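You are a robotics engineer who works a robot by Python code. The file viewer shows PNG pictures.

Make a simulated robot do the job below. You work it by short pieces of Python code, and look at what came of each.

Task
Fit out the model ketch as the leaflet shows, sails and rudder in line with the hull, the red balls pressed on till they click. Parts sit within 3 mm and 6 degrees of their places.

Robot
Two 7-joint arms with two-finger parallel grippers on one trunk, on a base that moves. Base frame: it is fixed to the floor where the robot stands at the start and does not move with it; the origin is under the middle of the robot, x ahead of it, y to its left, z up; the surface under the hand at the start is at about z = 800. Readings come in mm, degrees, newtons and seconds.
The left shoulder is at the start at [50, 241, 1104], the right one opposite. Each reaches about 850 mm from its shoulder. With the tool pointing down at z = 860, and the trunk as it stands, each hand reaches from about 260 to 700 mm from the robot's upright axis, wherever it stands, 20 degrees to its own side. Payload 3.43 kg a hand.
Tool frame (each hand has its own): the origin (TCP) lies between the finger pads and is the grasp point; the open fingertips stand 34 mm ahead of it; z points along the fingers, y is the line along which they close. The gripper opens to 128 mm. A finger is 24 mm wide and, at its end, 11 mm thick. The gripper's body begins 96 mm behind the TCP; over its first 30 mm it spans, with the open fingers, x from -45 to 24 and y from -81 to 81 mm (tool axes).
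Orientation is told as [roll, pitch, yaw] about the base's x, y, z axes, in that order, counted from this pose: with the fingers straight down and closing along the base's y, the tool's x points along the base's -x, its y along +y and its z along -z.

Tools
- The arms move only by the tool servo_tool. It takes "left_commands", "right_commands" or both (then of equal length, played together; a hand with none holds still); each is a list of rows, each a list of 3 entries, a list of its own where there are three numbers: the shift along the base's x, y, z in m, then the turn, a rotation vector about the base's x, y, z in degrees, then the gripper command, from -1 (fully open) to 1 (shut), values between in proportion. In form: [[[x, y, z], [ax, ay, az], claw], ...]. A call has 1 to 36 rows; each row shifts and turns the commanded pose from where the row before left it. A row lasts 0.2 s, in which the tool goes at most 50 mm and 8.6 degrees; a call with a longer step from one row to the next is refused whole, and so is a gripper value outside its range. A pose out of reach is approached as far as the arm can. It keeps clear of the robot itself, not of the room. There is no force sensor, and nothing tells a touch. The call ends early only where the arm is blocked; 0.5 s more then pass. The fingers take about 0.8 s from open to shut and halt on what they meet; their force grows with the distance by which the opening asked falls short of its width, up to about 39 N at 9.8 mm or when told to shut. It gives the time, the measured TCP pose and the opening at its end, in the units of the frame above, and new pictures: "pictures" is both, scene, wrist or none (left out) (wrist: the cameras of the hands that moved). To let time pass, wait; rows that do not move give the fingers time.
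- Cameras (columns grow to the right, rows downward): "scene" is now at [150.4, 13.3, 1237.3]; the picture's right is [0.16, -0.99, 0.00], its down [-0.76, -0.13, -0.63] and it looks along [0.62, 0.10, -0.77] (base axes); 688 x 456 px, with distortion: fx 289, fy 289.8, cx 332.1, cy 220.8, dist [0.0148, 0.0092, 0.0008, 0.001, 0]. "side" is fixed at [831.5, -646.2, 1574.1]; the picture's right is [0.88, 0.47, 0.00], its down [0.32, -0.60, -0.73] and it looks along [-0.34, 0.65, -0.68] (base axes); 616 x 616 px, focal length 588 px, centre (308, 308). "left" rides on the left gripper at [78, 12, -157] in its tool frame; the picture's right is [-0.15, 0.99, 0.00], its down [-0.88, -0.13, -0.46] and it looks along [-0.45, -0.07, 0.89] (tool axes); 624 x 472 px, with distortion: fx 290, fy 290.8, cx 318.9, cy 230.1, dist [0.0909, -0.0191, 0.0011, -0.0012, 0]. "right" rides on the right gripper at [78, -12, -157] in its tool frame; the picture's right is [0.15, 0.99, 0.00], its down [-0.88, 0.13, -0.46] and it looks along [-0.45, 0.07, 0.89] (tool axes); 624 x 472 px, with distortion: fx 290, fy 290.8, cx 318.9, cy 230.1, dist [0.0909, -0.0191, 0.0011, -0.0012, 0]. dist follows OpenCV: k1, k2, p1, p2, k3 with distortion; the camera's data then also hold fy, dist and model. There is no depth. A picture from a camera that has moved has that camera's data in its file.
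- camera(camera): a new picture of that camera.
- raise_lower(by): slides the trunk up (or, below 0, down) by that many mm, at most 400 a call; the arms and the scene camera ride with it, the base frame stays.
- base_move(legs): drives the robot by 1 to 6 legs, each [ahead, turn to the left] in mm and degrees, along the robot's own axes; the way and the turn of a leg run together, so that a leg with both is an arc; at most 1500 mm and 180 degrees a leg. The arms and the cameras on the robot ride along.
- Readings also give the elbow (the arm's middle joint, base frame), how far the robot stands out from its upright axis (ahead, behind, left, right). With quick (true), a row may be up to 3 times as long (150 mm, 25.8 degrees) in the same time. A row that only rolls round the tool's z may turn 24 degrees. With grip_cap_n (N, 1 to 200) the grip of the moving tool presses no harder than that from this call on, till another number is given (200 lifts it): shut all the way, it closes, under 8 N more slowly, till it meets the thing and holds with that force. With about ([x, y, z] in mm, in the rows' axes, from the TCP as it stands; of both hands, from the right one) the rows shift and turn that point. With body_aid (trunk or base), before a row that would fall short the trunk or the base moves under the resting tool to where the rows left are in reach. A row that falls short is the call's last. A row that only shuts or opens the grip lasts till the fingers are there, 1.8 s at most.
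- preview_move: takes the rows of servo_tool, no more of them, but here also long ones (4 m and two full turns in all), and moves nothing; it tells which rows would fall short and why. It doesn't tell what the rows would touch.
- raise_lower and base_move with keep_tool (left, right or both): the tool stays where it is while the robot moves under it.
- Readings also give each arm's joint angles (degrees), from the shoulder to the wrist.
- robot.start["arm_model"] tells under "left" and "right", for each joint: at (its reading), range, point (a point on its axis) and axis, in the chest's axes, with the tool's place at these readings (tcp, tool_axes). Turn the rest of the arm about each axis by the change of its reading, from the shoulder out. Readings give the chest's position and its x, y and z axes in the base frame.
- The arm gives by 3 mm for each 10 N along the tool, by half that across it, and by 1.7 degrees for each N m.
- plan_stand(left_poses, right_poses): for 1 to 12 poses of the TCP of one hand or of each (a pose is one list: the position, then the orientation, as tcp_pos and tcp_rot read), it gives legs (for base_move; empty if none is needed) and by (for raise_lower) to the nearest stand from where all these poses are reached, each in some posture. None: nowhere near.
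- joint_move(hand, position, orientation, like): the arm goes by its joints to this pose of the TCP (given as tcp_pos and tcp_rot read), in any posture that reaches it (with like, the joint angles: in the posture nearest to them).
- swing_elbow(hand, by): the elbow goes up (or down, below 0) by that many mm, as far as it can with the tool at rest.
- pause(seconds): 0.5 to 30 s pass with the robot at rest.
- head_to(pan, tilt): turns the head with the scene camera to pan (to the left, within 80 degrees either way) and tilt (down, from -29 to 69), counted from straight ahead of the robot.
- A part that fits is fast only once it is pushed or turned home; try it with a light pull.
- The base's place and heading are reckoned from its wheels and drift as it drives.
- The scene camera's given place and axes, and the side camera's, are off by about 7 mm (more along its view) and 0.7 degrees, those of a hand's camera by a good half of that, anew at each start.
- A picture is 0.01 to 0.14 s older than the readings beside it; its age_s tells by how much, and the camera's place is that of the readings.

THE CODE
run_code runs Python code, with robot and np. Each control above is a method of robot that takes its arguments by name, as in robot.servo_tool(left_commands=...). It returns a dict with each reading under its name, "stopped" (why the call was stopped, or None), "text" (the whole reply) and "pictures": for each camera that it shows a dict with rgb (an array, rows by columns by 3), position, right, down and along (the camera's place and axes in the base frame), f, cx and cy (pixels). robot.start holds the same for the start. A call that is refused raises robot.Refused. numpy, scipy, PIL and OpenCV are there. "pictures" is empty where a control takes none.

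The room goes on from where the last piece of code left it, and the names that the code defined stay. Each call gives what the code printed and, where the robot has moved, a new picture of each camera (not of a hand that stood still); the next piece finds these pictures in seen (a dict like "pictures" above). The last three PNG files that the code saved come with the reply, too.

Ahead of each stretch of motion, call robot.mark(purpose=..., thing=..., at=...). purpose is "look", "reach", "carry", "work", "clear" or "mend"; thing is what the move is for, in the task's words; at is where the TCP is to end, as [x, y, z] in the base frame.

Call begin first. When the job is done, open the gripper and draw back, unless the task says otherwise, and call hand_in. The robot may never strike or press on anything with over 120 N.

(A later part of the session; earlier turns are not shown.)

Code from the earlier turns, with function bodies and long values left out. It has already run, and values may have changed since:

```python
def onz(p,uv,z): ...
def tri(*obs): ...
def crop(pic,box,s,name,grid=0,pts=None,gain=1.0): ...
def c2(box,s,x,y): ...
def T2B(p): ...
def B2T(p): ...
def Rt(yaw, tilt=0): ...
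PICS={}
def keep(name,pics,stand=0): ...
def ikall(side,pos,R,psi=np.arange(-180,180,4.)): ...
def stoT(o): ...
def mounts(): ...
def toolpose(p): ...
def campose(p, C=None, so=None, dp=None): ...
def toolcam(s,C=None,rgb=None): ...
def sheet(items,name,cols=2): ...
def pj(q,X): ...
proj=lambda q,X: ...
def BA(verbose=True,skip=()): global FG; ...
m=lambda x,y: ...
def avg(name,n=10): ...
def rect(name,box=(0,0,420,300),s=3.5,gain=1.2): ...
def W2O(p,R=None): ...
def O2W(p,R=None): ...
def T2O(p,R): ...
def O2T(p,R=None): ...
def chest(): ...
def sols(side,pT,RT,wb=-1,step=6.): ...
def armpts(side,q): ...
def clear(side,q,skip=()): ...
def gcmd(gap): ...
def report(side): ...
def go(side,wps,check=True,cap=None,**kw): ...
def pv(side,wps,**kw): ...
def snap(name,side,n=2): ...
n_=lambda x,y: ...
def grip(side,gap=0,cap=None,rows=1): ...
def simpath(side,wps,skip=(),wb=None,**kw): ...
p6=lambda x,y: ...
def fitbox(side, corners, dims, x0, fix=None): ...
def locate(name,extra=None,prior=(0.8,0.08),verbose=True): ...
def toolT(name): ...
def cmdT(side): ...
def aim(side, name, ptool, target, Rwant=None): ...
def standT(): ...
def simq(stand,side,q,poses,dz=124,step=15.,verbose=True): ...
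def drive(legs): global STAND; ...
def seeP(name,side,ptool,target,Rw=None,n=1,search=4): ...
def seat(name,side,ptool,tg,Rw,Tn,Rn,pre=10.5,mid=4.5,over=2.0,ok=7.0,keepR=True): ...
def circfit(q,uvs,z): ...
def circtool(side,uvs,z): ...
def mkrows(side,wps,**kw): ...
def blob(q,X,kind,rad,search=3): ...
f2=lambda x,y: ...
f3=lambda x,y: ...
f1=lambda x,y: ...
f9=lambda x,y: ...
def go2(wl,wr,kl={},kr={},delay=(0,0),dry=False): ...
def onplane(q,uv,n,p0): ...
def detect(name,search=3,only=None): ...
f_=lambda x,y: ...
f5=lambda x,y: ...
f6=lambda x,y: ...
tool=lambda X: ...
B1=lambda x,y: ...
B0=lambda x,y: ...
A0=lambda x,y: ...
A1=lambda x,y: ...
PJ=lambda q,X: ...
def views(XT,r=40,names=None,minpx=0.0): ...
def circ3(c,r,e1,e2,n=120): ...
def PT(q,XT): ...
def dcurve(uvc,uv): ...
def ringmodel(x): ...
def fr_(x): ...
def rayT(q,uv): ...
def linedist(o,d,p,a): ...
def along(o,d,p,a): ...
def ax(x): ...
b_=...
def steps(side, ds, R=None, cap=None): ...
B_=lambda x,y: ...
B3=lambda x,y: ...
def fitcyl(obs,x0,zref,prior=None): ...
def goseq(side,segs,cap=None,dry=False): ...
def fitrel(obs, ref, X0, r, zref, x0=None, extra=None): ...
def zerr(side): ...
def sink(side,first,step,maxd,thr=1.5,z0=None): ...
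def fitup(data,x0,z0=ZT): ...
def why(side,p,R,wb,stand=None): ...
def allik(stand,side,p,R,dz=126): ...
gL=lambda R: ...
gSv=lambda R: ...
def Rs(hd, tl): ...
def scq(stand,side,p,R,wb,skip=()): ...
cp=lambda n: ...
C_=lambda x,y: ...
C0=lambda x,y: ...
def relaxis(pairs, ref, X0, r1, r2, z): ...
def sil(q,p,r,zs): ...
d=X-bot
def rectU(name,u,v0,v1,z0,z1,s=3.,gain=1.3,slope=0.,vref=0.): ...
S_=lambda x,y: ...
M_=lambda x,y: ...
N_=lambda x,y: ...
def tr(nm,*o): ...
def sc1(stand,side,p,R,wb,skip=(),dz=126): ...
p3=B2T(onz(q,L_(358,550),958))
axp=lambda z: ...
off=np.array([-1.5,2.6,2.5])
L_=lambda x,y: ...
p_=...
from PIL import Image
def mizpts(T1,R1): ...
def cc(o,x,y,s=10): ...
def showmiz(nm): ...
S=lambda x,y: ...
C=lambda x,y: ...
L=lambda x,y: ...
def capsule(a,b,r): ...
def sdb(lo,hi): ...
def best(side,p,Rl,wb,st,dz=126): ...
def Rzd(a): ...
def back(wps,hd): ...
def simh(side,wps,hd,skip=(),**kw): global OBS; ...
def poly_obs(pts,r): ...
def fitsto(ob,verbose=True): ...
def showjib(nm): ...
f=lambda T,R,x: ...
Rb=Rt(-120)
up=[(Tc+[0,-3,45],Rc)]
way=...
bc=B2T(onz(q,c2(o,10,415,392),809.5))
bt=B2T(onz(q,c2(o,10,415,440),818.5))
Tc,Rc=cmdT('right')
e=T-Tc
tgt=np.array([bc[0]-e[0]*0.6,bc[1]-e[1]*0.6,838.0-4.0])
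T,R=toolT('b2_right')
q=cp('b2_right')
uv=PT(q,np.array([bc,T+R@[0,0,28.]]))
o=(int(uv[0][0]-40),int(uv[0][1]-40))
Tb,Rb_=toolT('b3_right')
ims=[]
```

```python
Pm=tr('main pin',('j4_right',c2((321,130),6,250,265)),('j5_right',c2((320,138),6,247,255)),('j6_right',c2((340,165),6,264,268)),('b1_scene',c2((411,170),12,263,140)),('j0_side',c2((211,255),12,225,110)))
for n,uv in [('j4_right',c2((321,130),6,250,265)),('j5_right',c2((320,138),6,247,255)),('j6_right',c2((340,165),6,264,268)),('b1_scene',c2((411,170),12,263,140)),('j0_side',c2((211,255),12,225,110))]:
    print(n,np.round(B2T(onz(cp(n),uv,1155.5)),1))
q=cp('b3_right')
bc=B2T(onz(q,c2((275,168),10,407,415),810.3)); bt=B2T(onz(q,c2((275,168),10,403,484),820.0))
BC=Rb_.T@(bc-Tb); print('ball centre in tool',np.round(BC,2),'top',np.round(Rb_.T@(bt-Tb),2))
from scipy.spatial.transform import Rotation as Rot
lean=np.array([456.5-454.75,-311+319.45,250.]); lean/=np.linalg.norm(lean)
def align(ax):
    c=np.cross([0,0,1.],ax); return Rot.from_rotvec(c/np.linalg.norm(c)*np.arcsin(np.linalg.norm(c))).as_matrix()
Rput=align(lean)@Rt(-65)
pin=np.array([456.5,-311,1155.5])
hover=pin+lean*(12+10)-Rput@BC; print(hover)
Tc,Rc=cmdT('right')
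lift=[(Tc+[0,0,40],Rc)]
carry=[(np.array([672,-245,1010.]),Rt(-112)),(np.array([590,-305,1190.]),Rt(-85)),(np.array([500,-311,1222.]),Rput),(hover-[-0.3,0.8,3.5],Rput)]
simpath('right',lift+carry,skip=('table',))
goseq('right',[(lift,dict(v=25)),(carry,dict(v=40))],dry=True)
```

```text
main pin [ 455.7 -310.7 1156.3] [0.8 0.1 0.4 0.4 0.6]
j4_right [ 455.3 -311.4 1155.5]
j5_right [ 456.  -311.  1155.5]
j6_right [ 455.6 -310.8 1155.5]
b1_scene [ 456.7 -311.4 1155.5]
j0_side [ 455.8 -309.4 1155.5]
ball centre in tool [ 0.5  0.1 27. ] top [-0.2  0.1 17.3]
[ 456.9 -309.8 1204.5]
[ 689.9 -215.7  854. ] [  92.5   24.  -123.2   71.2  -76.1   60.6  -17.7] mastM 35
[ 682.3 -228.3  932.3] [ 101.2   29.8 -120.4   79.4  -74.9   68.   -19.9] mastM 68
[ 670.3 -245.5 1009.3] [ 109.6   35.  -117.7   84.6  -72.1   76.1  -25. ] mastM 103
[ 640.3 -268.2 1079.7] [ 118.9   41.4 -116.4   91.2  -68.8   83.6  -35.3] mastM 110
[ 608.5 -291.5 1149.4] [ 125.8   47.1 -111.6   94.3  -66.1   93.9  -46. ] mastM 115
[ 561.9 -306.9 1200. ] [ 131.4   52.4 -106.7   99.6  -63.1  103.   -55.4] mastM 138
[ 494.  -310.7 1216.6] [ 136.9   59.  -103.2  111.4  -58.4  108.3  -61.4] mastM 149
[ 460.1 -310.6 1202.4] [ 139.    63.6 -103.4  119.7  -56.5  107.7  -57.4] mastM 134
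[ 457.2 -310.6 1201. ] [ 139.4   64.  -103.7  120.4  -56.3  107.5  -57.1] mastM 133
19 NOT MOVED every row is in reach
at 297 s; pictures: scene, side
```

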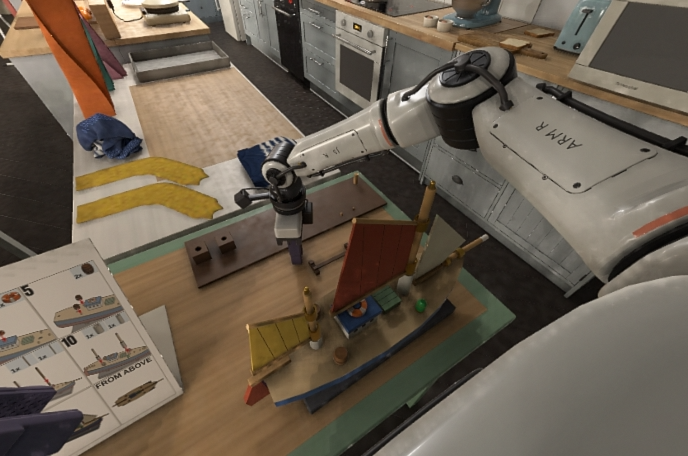

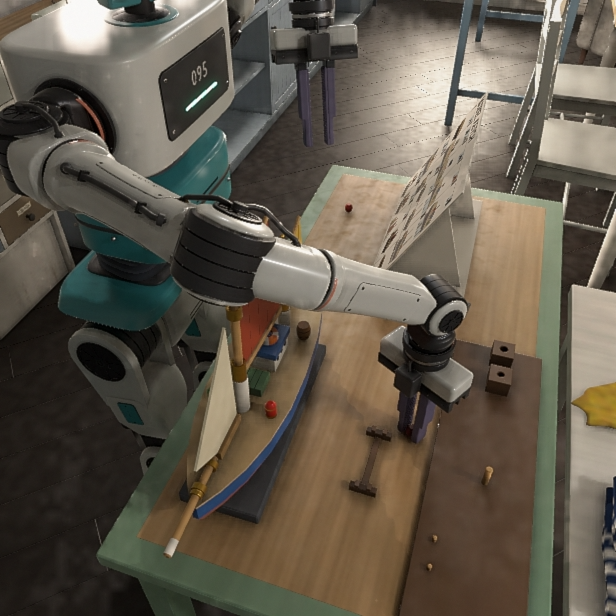

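```python
pin=np.array([455.8,-310.8,1156.2])
lean=pin-np.array([454.75,-319.45,904.9]); lean/=np.linalg.norm(lean)
Rput=align(lean)@Rt(-65)
hover=pin+lean*(11+10)-Rput@BC
carry=[(np.array([672,-245,1010.]),Rt(-112)),(np.array([590,-305,1188.]),Rt(-85)),(np.array([500,-311,1215.]),Rput),(hover-[-0.3,0.8,3.5],Rput)]
robot.mark(purpose='carry',thing='red ball',at=W2O(T2B(hover-lean*19)).tolist())
goseq('right',[(lift,dict(v=25)),(carry,dict(v=40))])
def showball(nm,side,BC,pin,g=(1.4,1.6,1.4)):
    T,R=toolT(nm+'_'+side); c=T+R@BC; print('ball centre',np.round(c,2),'axis',np.round(-R[:,2],3))
    out={}
    ims=[]
    for cam,r,s,gn in [('side',22,16,g[0]),('scene',22,16,g[1]),(side,35,704/70,g[2])]:
        q=cp(nm+'_'+cam); uv=PT(q,np.array([c,pin])); m=uv.mean(0)
        o=(int(m[0]-r),int(m[1]-r)); out[cam]=(o,s); print(cam,o,s,np.round((uv-o+0.5)*s-0.5).tolist())
        crop(PICS[nm+'_'+cam],(o[0],o[1],o[0]+2*r,o[1]+2*r),s,f'{nm}_{cam}.png',pts=uv,gain=gn)
    return out
snap('b4','right',3); snap('b4','scene',4); snap('b4','side',4)
oo=showball('b4','right',BC,pin)
```

```text
right t 300.8 T [ 456.5 -309.6 1204.7] err [0.1 0.8 4. ] [-0.0, -0.28, 0.07] gap 16.7 q [140.6, 63.8, -104.3, 120.4, -55.9, 107.4, -57.2] elb [ 292.7 -536.6 1344.9] chest z 1231.1
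ball centre [ 457.1 -310.3 1177. ] axis [0. 0. 1.]
side (206, 234) 16 [[364.0, 250.0], [371.0, 486.0]]
scene (412, 151) 16 [[397.0, 246.0], [341.0, 488.0]]
right (279, 167) 10.057142857142857 [[369.0, 427.0], [358.0, 304.0]]
at 301 s; pictures: scene, right, side, b4_side.png, b4_scene.png, b4_right.png
```

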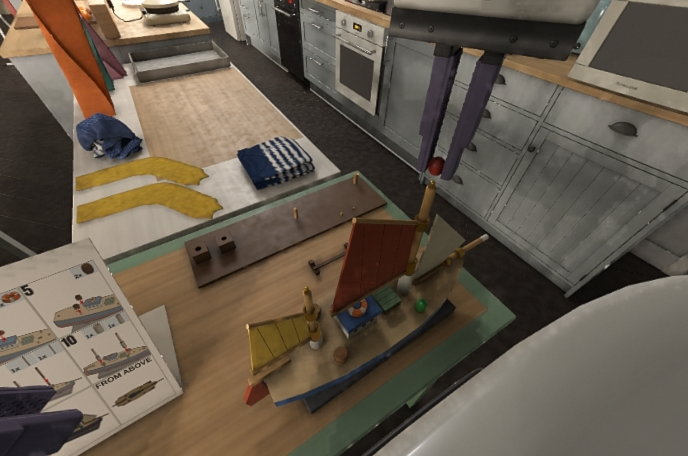

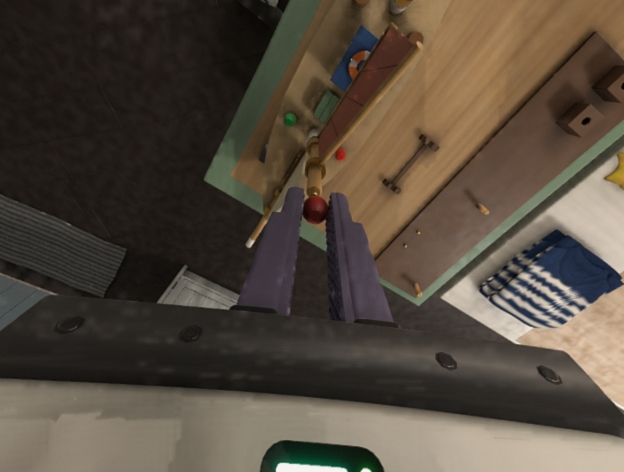

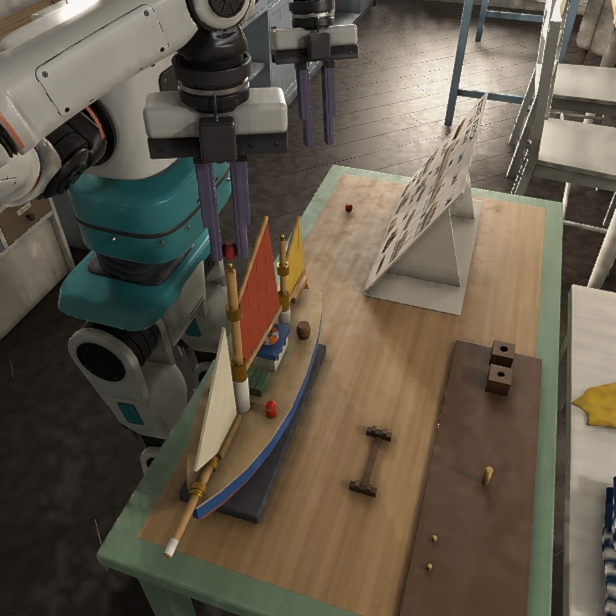

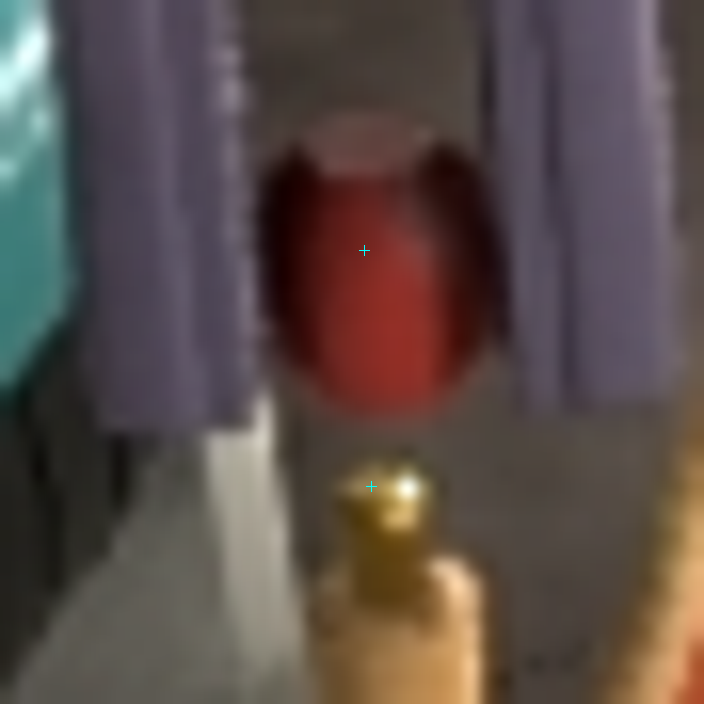

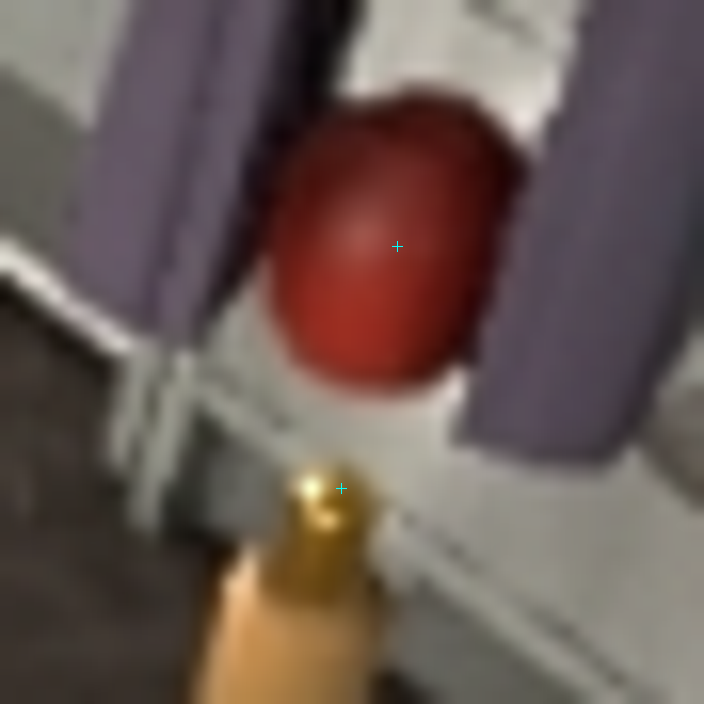

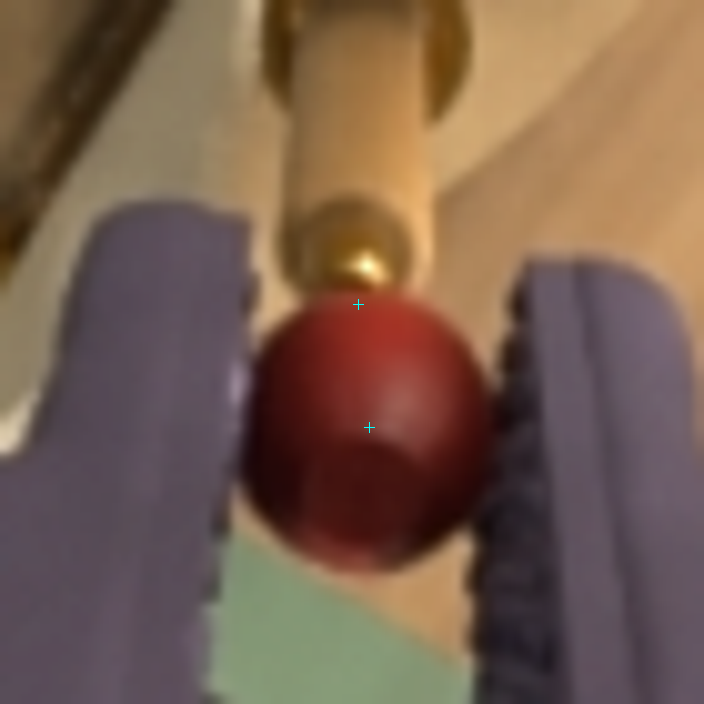

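```python
P=lambda nm,cam,x,y:(nm+'_'+cam,c2(oo[cam][0],oo[cam][1],x,y))
def tri2(*o):
    X,e=tri([(cp(n),uv) for n,uv in o]); return B2T(X),e
b_,e1=tri2(P('b4','side',378,266),P('b4','scene',395,242)); p_,e2=tri2(P('b4','side',385,485),P('b4','scene',333,487))
print(b_,e1,p_,e2)
d=b_-p_; off=d-lean*(d[2]/lean[2]); print('ball off the mast axis',np.round(off,2),'height',d[2])
b3,e1=tri2(P('b4','side',378,266),P('b4','scene',395,242),P('b4','right',368,432)); p3,e2=tri2(P('b4','side',385,485),P('b4','scene',333,487),P('b4','right',355,288))
d=b3-p3; off=d-lean*(d[2]/lean[2]); print(b3,e1,p3,e2,'off',np.round(off,2),d[2])
q=cp('b4_right')
for z in [1147,1148,1149]: print('wood top by hand cam',np.round(B2T(onz(q,P('b4','right',350,255)[1],z)),2))
print('ball by hand cam',np.round(B2T(onz(q,P('b4','right',368,432)[1],1177)),2))
```

```text
Traceback (most recent call last):
  File "code233", line 4, in <module>
    b_,e1=tri2(P('b4','side',378,266),P('b4','scene',395,242)); p_,e2=tri2(P('b4','side',385,485),P('b4','scene',333,487))
          ~~~~^^^^^^^^^^^^^^^^^^^^^^^^^^^^^^^^^^^^^^^^^^^^^^^^
  File "code233", line 3, in tri2
    X,e=tri([(cp(n),uv) for n,uv in o]); return B2T(X),e
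        ~~~^^^^^^^^^^^^^^^^^^^^^^^^^^^^
  File "code2", line 18, in tri
    o,d=ray(p,uv);M=np.eye(3)-np.outer(d,d);A+=M;b+=M@o;rs.append((o,M))
        ~~~^^^^^^
  File "code2", line 8, in ray
    x=cv2.undistortPointsIter(np.array([[uv]],float),K_of(p),D_of(p),None,None,(3,50,1e-9))[0,0]
                              ~~~~~~~~^^^^^^^^^^^^^^
ValueError: setting an array element with a sequence. The requested array has an inhomogeneous shape after 3 dimensions. The detected shape was (1, 1, 2) + inhomogeneous part.
at 301 s; pictures: none, as the robot has not moved
```

```python
def tri2(*o):
    X,e=tri(*[(cp(n),uv) for n,uv in o]); return B2T(X),e
b_,e1=tri2(P('b4','side',378,266),P('b4','scene',395,242)); p_,e2=tri2(P('b4','side',385,485),P('b4','scene',333,487))
print(b_,e1,p_,e2)
d=b_-p_; off=d-lean*(d[2]/lean[2]); print('ball off the mast axis',np.round(off,2),'height',d[2])
b3,e1=tri2(P('b4','side',378,266),P('b4','scene',395,242),P('b4','right',368,432)); p3,e2=tri2(P('b4','side',385,485),P('b4','scene',333,487),P('b4','right',355,288))
d=b3-p3; off=d-lean*(d[2]/lean[2]); print(b3,e1,p3,e2,'off',np.round(off,2),d[2])
q=cp('b4_right')
for z in [1147,1148,1149]: print('wood top by hand cam',np.round(B2T(onz(q,P('b4','right',350,255)[1],z)),2))
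print('ball by hand cam',np.round(B2T(onz(q,P('b4','right',368,432)[1],1177)),2))
```

```text
[ 458.3 -311.1 1176.4] [0.2 0.2] [ 456.5 -310.4 1156.1] [0.1 0.1]
ball off the mast axis [ 1.7 -1.4  0. ] height 20.304901903635937
[ 457.9 -310.9 1176.4] [0.4 0.3 0.5] [ 455.8 -310.  1156. ] [0.6 0.5 0.9] off [ 2.  -1.6  0. ] 20.356801590975465
wood top by hand cam [ 454.9 -311.1 1147. ]
wood top by hand cam [ 454.7 -310.8 1148. ]
wood top by hand cam [ 454.5 -310.4 1149. ]
ball by hand cam [ 457.2 -310.6 1177. ]
at 301 s; pictures: none, as the robot has not moved
```

```python
steps('right',[-lean*4+[-0.9,0.6,0],-lean*3+[-0.7,0.5,0]])
snap('b5','right',3); snap('b5','scene',4); snap('b5','side',4)
oo=showball('b5','right',BC,pin)
```

```text
right t 301.7 T [ 455.2 -309.1 1197.5] err [0.4 0.5 3.8] [-0.0, -0.28, 0.07] gap 16.7 q [140.0, 64.4, -104.5, 121.7, -56.4, 106.6, -56.6] elb [ 293.8 -540.9 1344.5] chest z 1231.1
ball centre [ 455.2 -309.5 1170.2] axis [0. 0. 1.]
side (206, 236) 16 [[352.0, 284.0], [371.0, 454.0]]
scene (412, 154) 16 [[383.0, 294.0], [340.0, 440.0]]
right (280, 170) 10.057142857142857 [[359.0, 397.0], [362.0, 333.0]]
at 302 s; pictures: scene, right, side, b5_side.png, b5_scene.png, b5_right.png
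```

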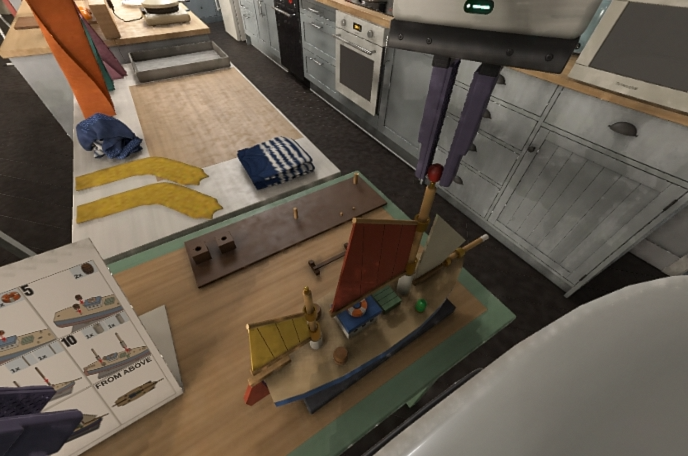

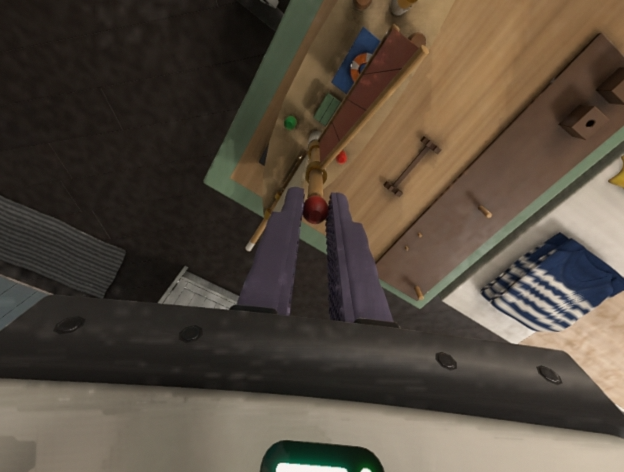

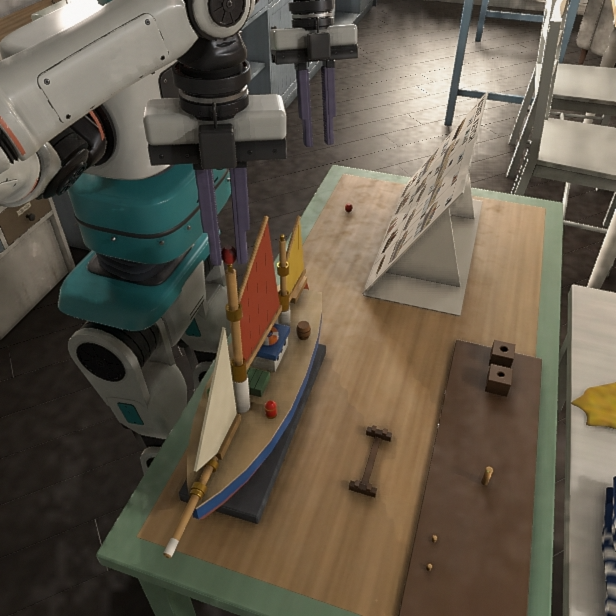

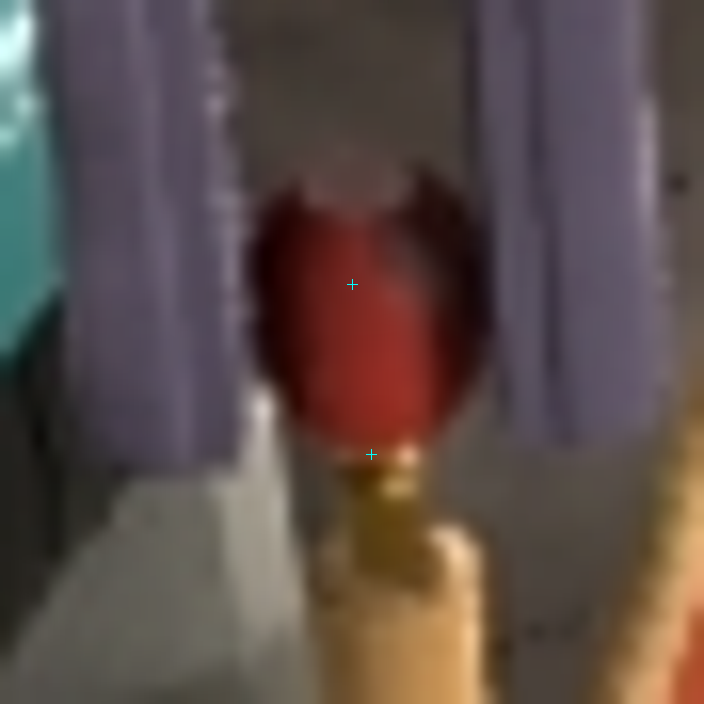

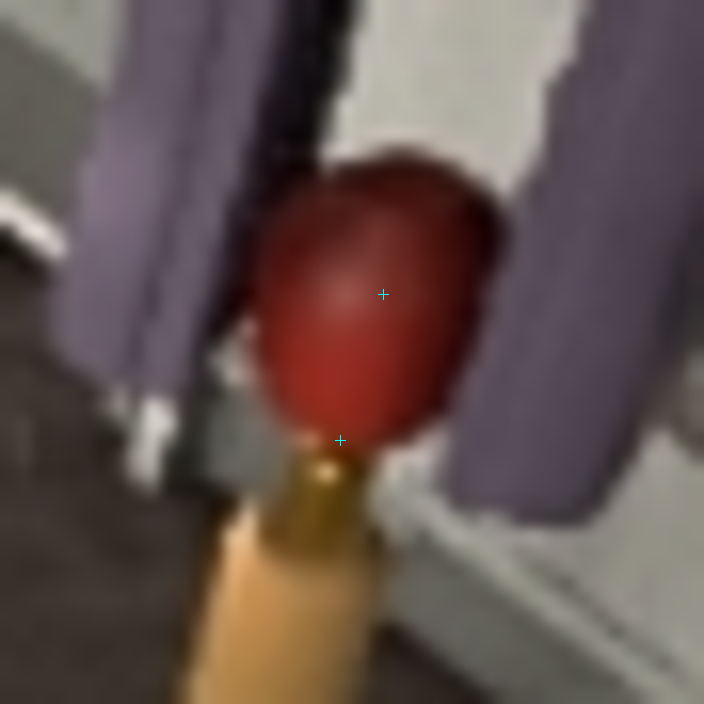

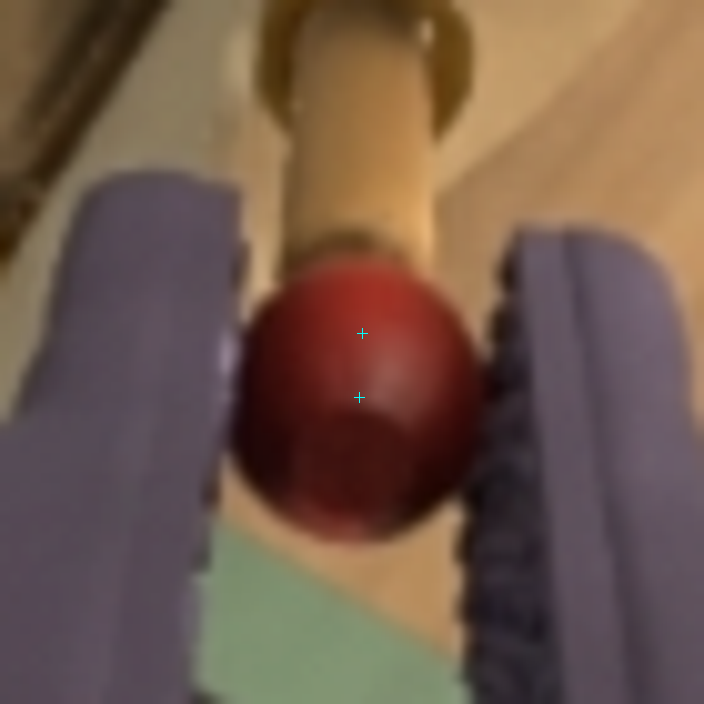

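```python
b_,e1=tri2(P('b5','side',367,302),P('b5','scene',377,300))
d=b_-p_; off=d-lean*(d[2]/lean[2]); print(b_,e1,'off',np.round(off,2),'height',d[2])
z0=zerr('right'); print('z0',z0)
if np.linalg.norm(off)<0.9:
    robot.mark(purpose='work',thing='red ball',at=W2O(T2B(hover-lean*21)).tolist())
    steps('right',[-lean*3-off*0.5,-lean*2.5,-lean*2.5,-lean*2.5])
    print('zerr',zerr('right'))
    snap('b6','right',3); snap('b6','scene',4); snap('b6','side',4)
    oo=showball('b6','right',BC,pin)
```

```text
[ 456.1 -309.9 1169.1] [0.2 0.2] off [-0.4  0.1  0. ] height 12.963406390306318
z0 3.822371852991182
right t 302.8 T [ 455.9 -310.7 1187.6] err [ 1.  -0.7  4.4] [0.04, -0.37, -0.03] gap 16.7 q [139.0, 65.3, -104.8, 123.1, -57.7, 105.6, -56.5] elb [ 292.2 -538.4 1338.2] chest z 1231.1
zerr 4.416065652994575
ball centre [ 456.  -310.6 1160. ] axis [-0.  0.  1.]
side (206, 240) 16 [[369.0, 347.0], [371.0, 390.0]]
scene (411, 157) 16 [[367.0, 351.0], [357.0, 392.0]]
right (280, 172) 10.057142857142857 [[359.0, 377.0], [357.0, 354.0]]
at 303 s; pictures: scene, right, side, b6_side.png, b6_scene.png, b6_right.png
```

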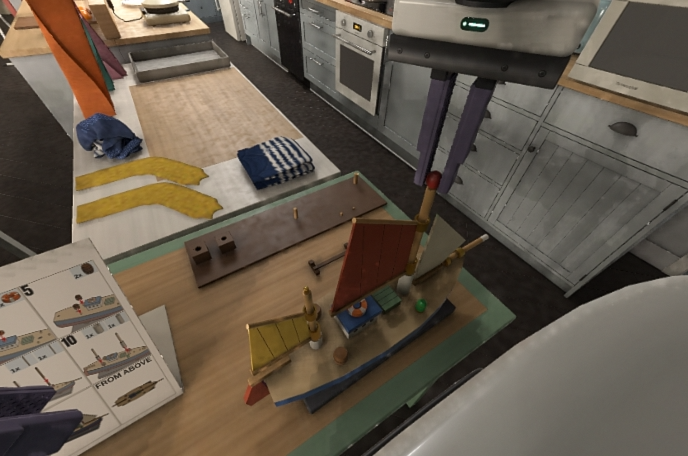

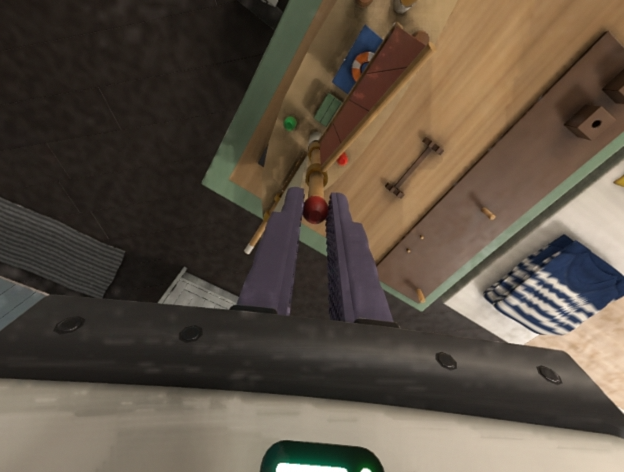

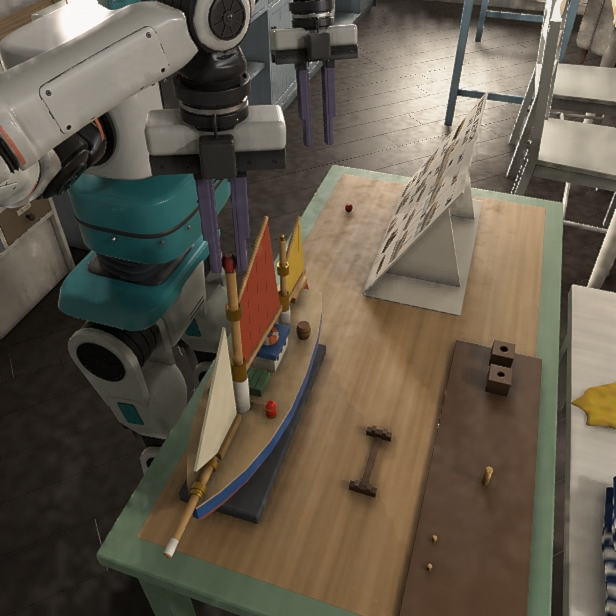

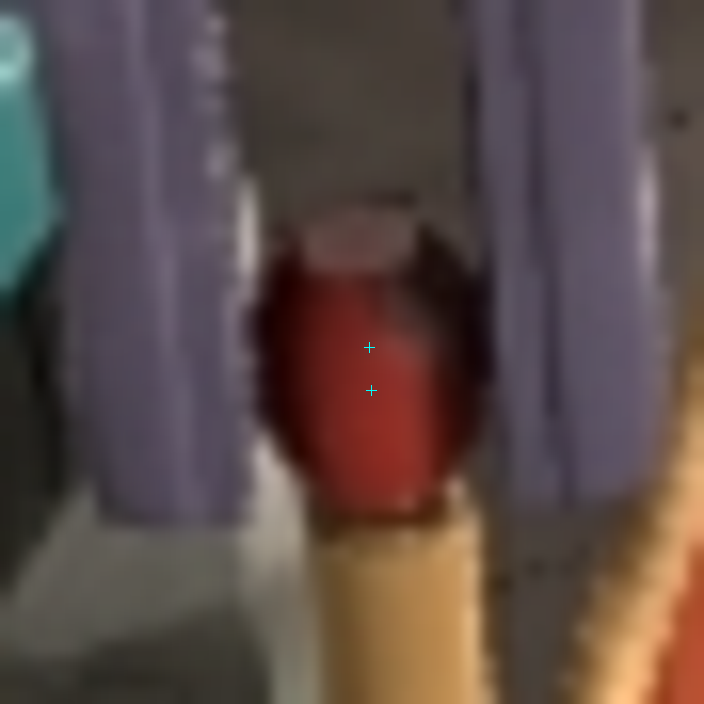

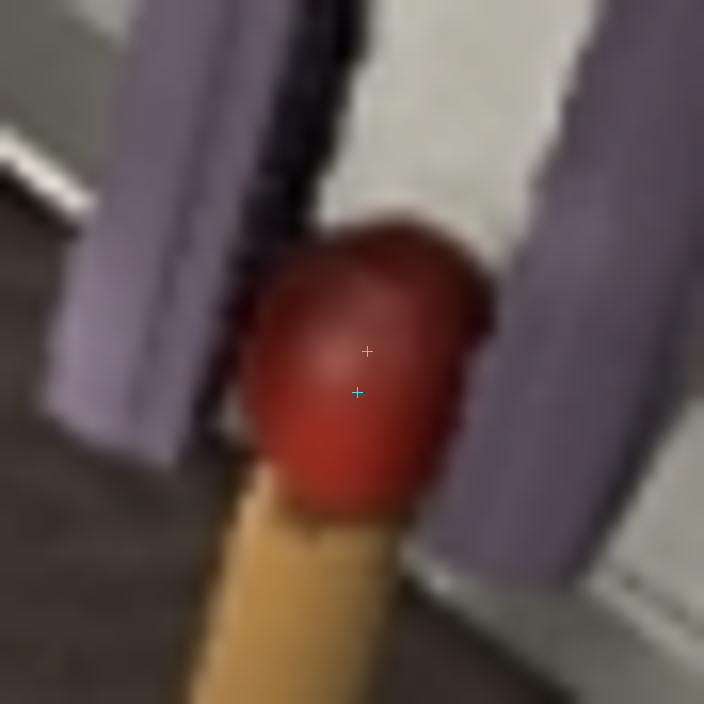

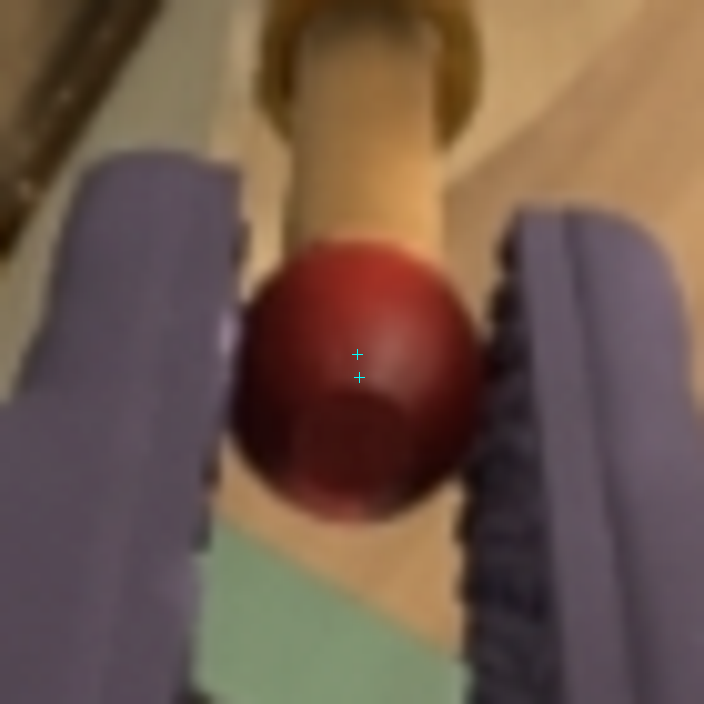

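```python
log=[]
for i in range(3):
    steps('right',[-lean*1.5,-lean*1.5])
    snap(f'b7{i}','right',2); snap(f'b7{i}','side',3); snap(f'b7{i}','scene',3)
    T,R=toolT(f'b7{i}_right'); log.append((round(float(zerr('right')),2),np.round(T+R@BC,2).tolist()))
    if zerr('right')-z0>9: break
print(log)
def strip(names,cam,box,s,gain=1.4,file='strip.png',cols=None):
    ims=[]
    for n in names:
        crop(PICS[n+'_'+cam],box,s,'t.png',gain=gain); ims.append(Image.open('t.png').copy())
    sheet(ims,file,cols or len(ims))
nn=['b6']+[f'b7{i}' for i in range(len(log))]
strip(nn,'side',(214,246,246,290),12,file='s1.png'); strip(nn,'scene',(417,162,449,202),12,1.6,file='s2.png'); strip(nn,'right',(295,185,337,230),9,file='s3.png')
```

```text
right t 303.6 T [ 454.7 -309.3 1185.4] err [-0.2  0.7  5.2] [0.04, -0.37, -0.03] gap 16.7 q [138.8, 65.5, -104.9, 123.4, -57.9, 105.4, -56.4] elb [ 291.7 -540.7 1339.9] chest z 1231.1
right t 304.3 T [ 454.1 -309.5 1183.7] err [-0.8  0.6  6.5] [0.04, -0.37, -0.03] gap 16.7 q [138.6, 65.6, -104.8, 123.7, -58.1, 105.2, -56.2] elb [ 291.7 -540.7 1339.9] chest z 1231.2
right t 305.0 T [ 453.9 -309.6 1183.5] err [-1.   0.7  9.3] [0.03, -0.59, -0.02] gap 16.7 q [138.5, 65.7, -104.7, 123.8, -58.2, 105.2, -56.3] elb [ 288.9 -541.  1336.9] chest z 1232.3
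[(5.21, [455.02, -310.09, 1158.29]), (6.51, [453.93, -309.34, 1156.83]), (9.31, [454.01, -309.77, 1156.17])]
at 305 s; pictures: scene, right, side, s2.png, t.png, s3.png
```

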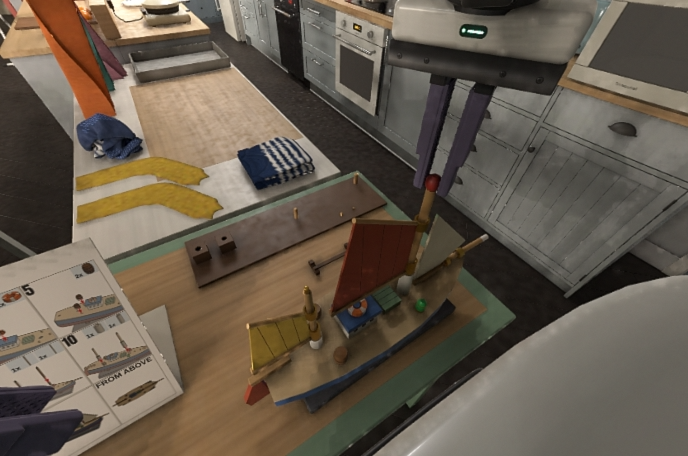

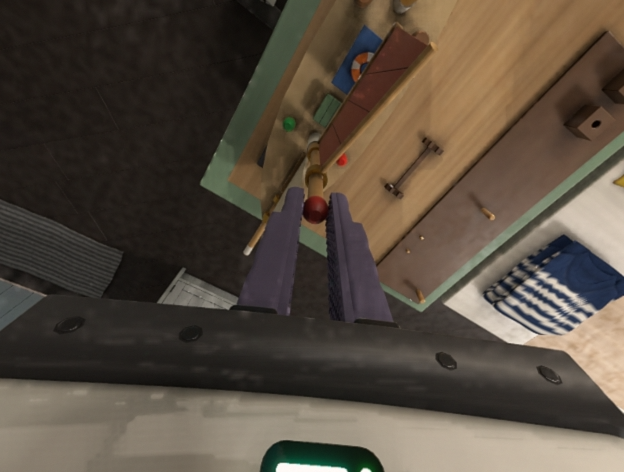

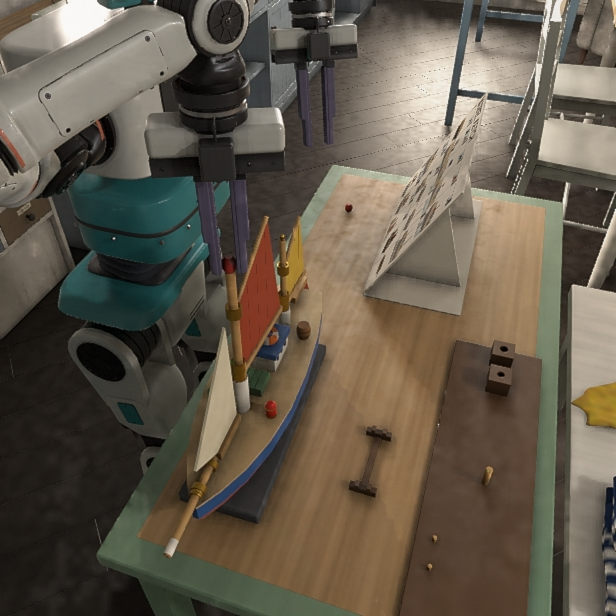

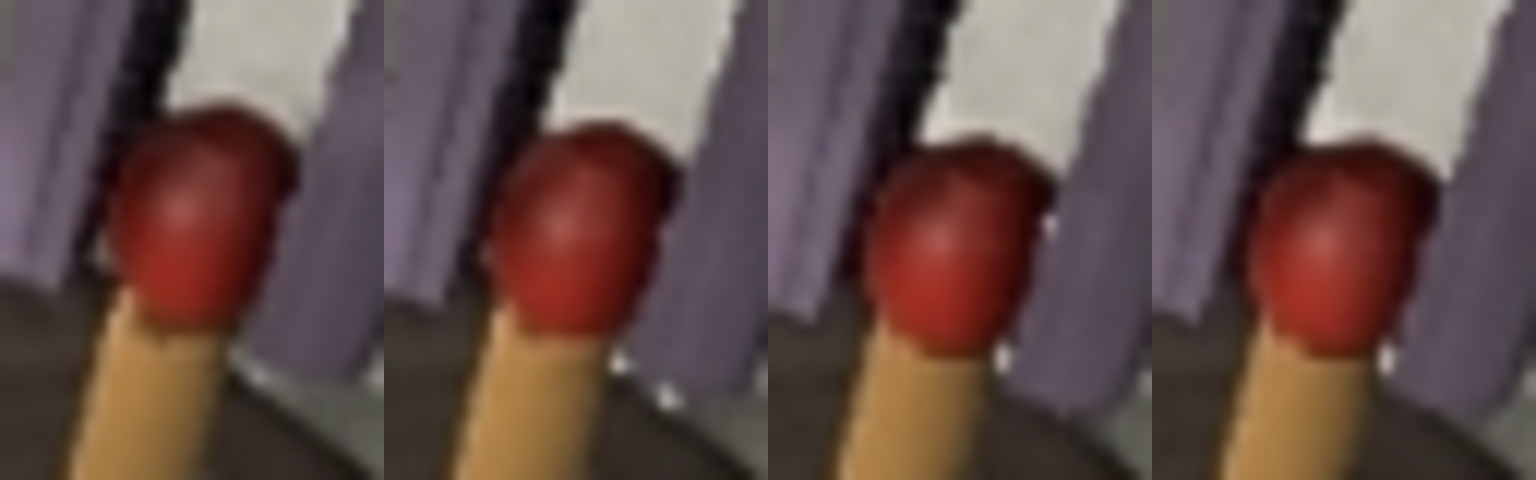

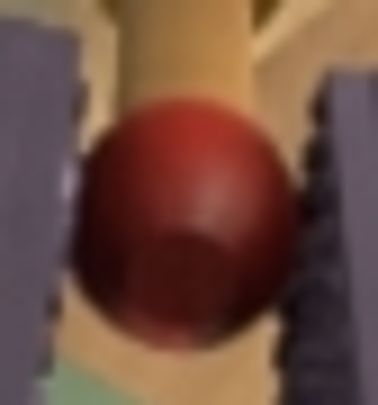

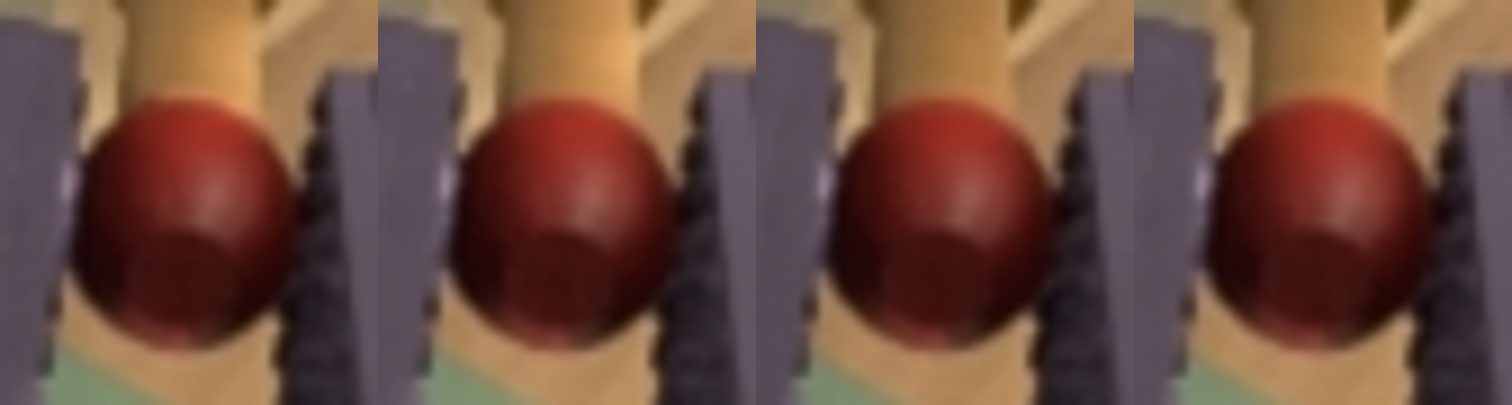

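```python
steps('right',[-lean*1.7,-lean*1.7])
snap('b73','right',2); snap('b73','side',3); snap('b73','scene',3)
T,R=toolT('b73_right'); print(zerr('right'),np.round(T+R@BC,2))
nn=['b6','b70','b71','b72','b73']
strip(nn,'side',(214,246,246,290),10,file='s1.png'); strip(nn,'scene',(417,162,449,202),10,1.6,file='s2.png')
sheet([Image.open('s1.png').copy(),Image.open('s2.png').copy()],'s12.png',1)
```

```text
right t 305.7 T [ 454.5 -310.3 1180.6] err [-0.4  0.1  9.8] [0.07, -0.68, 0.08] gap 16.8 q [138.1, 65.9, -104.8, 124.0, -58.6, 104.9, -56.4] elb [ 291.5 -542.2 1336.1] chest z 1232.2
9.808618331094976 [ 454.8 -310.4 1154.3]
at 306 s; pictures: scene, side, t.png, s2.png, s12.png
```

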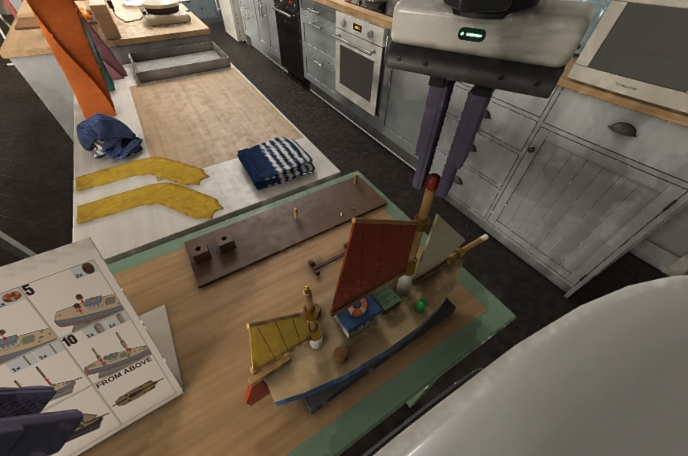

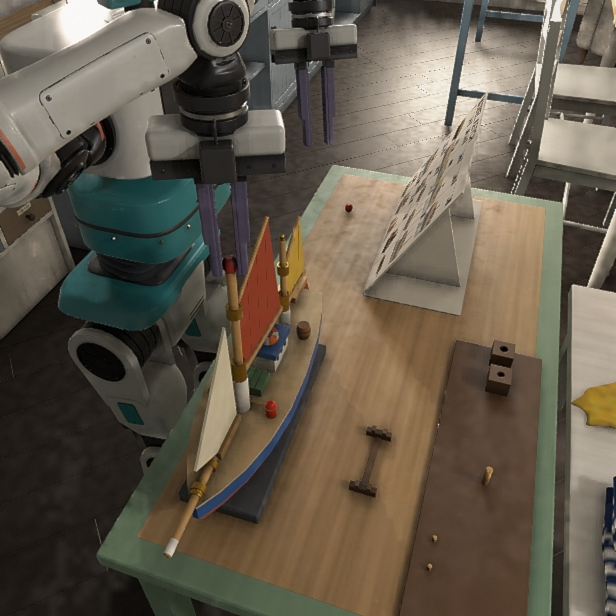

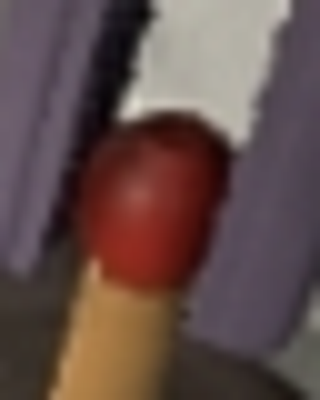

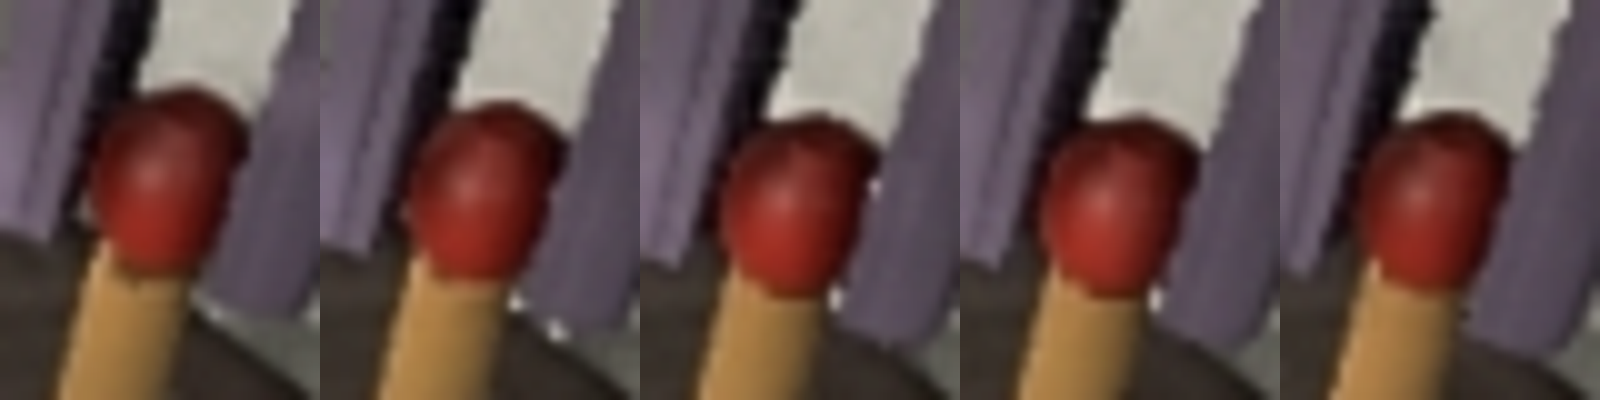

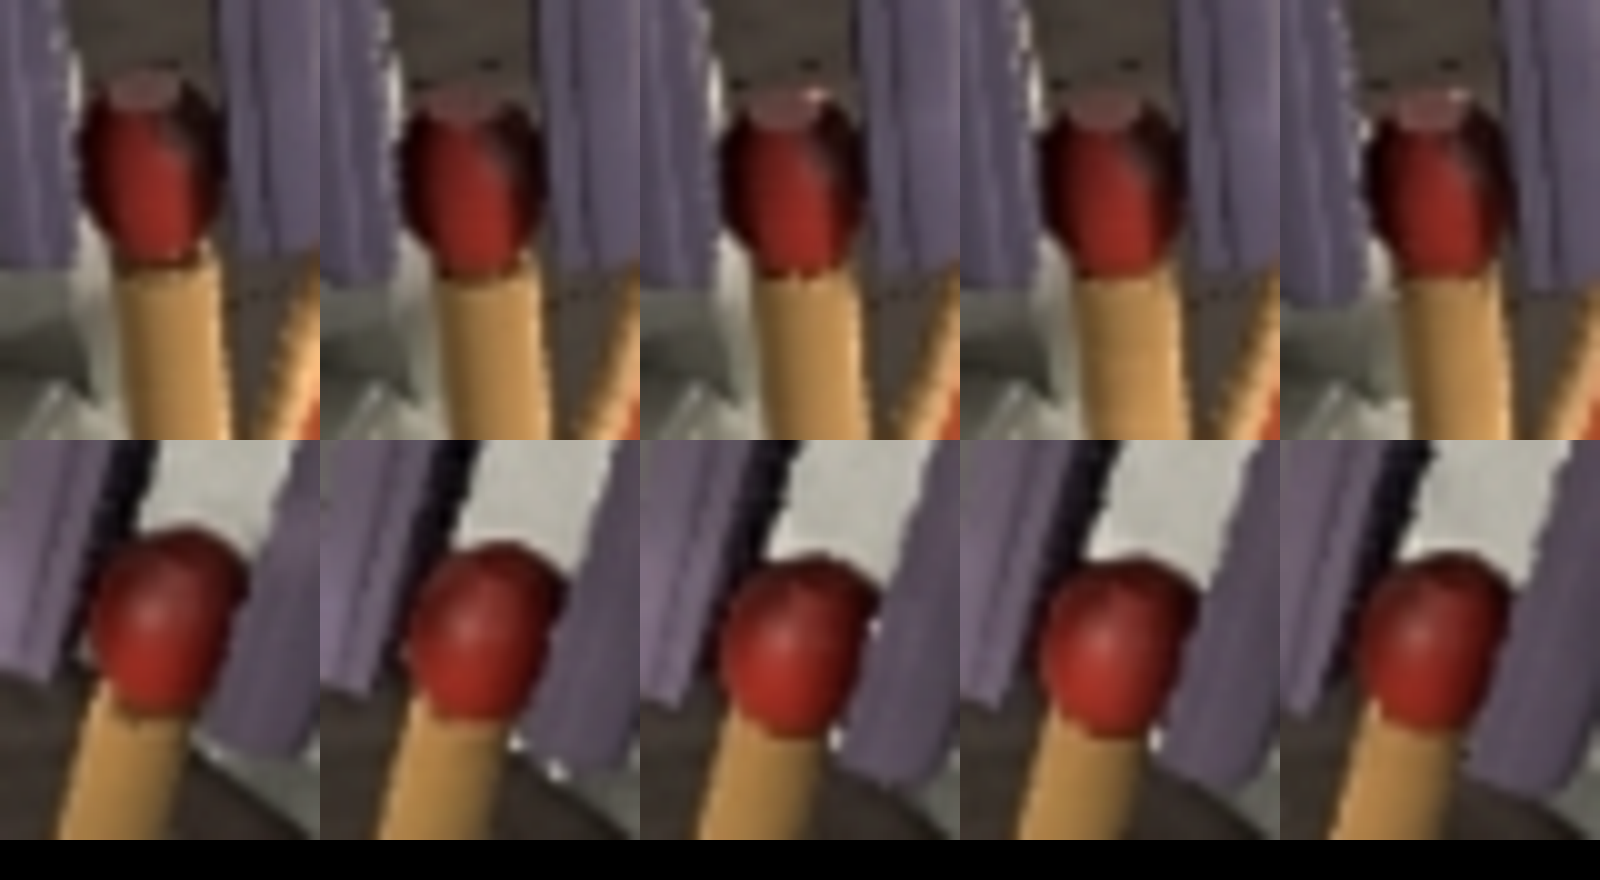

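```python
robot.mark(purpose='work',thing='red ball',at=W2O(T2B(cmdT('right')[0]+lean*14)).tolist())
steps('right',[lean*3.5,lean*3.5,lean*2,lean*1.5])
snap('b8','right',2); snap('b8','side',3); snap('b8','scene',3)
T,R=toolT('b8_right'); print(zerr('right'),np.round(T+R@BC,2))
nn=['b6','b73','b8']
strip(nn,'side',(214,240,254,330),10,file='s1.png'); strip(nn,'scene',(405,158,449,238),10,1.6,file='s2.png')
```

```text
right t 306.9 T [ 454.3 -310.2 1185.5] err [-0.6 -0.1  4.2] [0.13, -0.32, -0.03] gap 16.7 q [140.0, 65.5, -106.3, 123.5, -57.7, 104.9, -56.7] elb [ 290.7 -539.9 1337.7] chest z 1231.3
4.2149245310924925 [ 454.4 -310.7 1158.2]
at 307 s; pictures: scene, right, side, s1.png, t.png, s2.png
```

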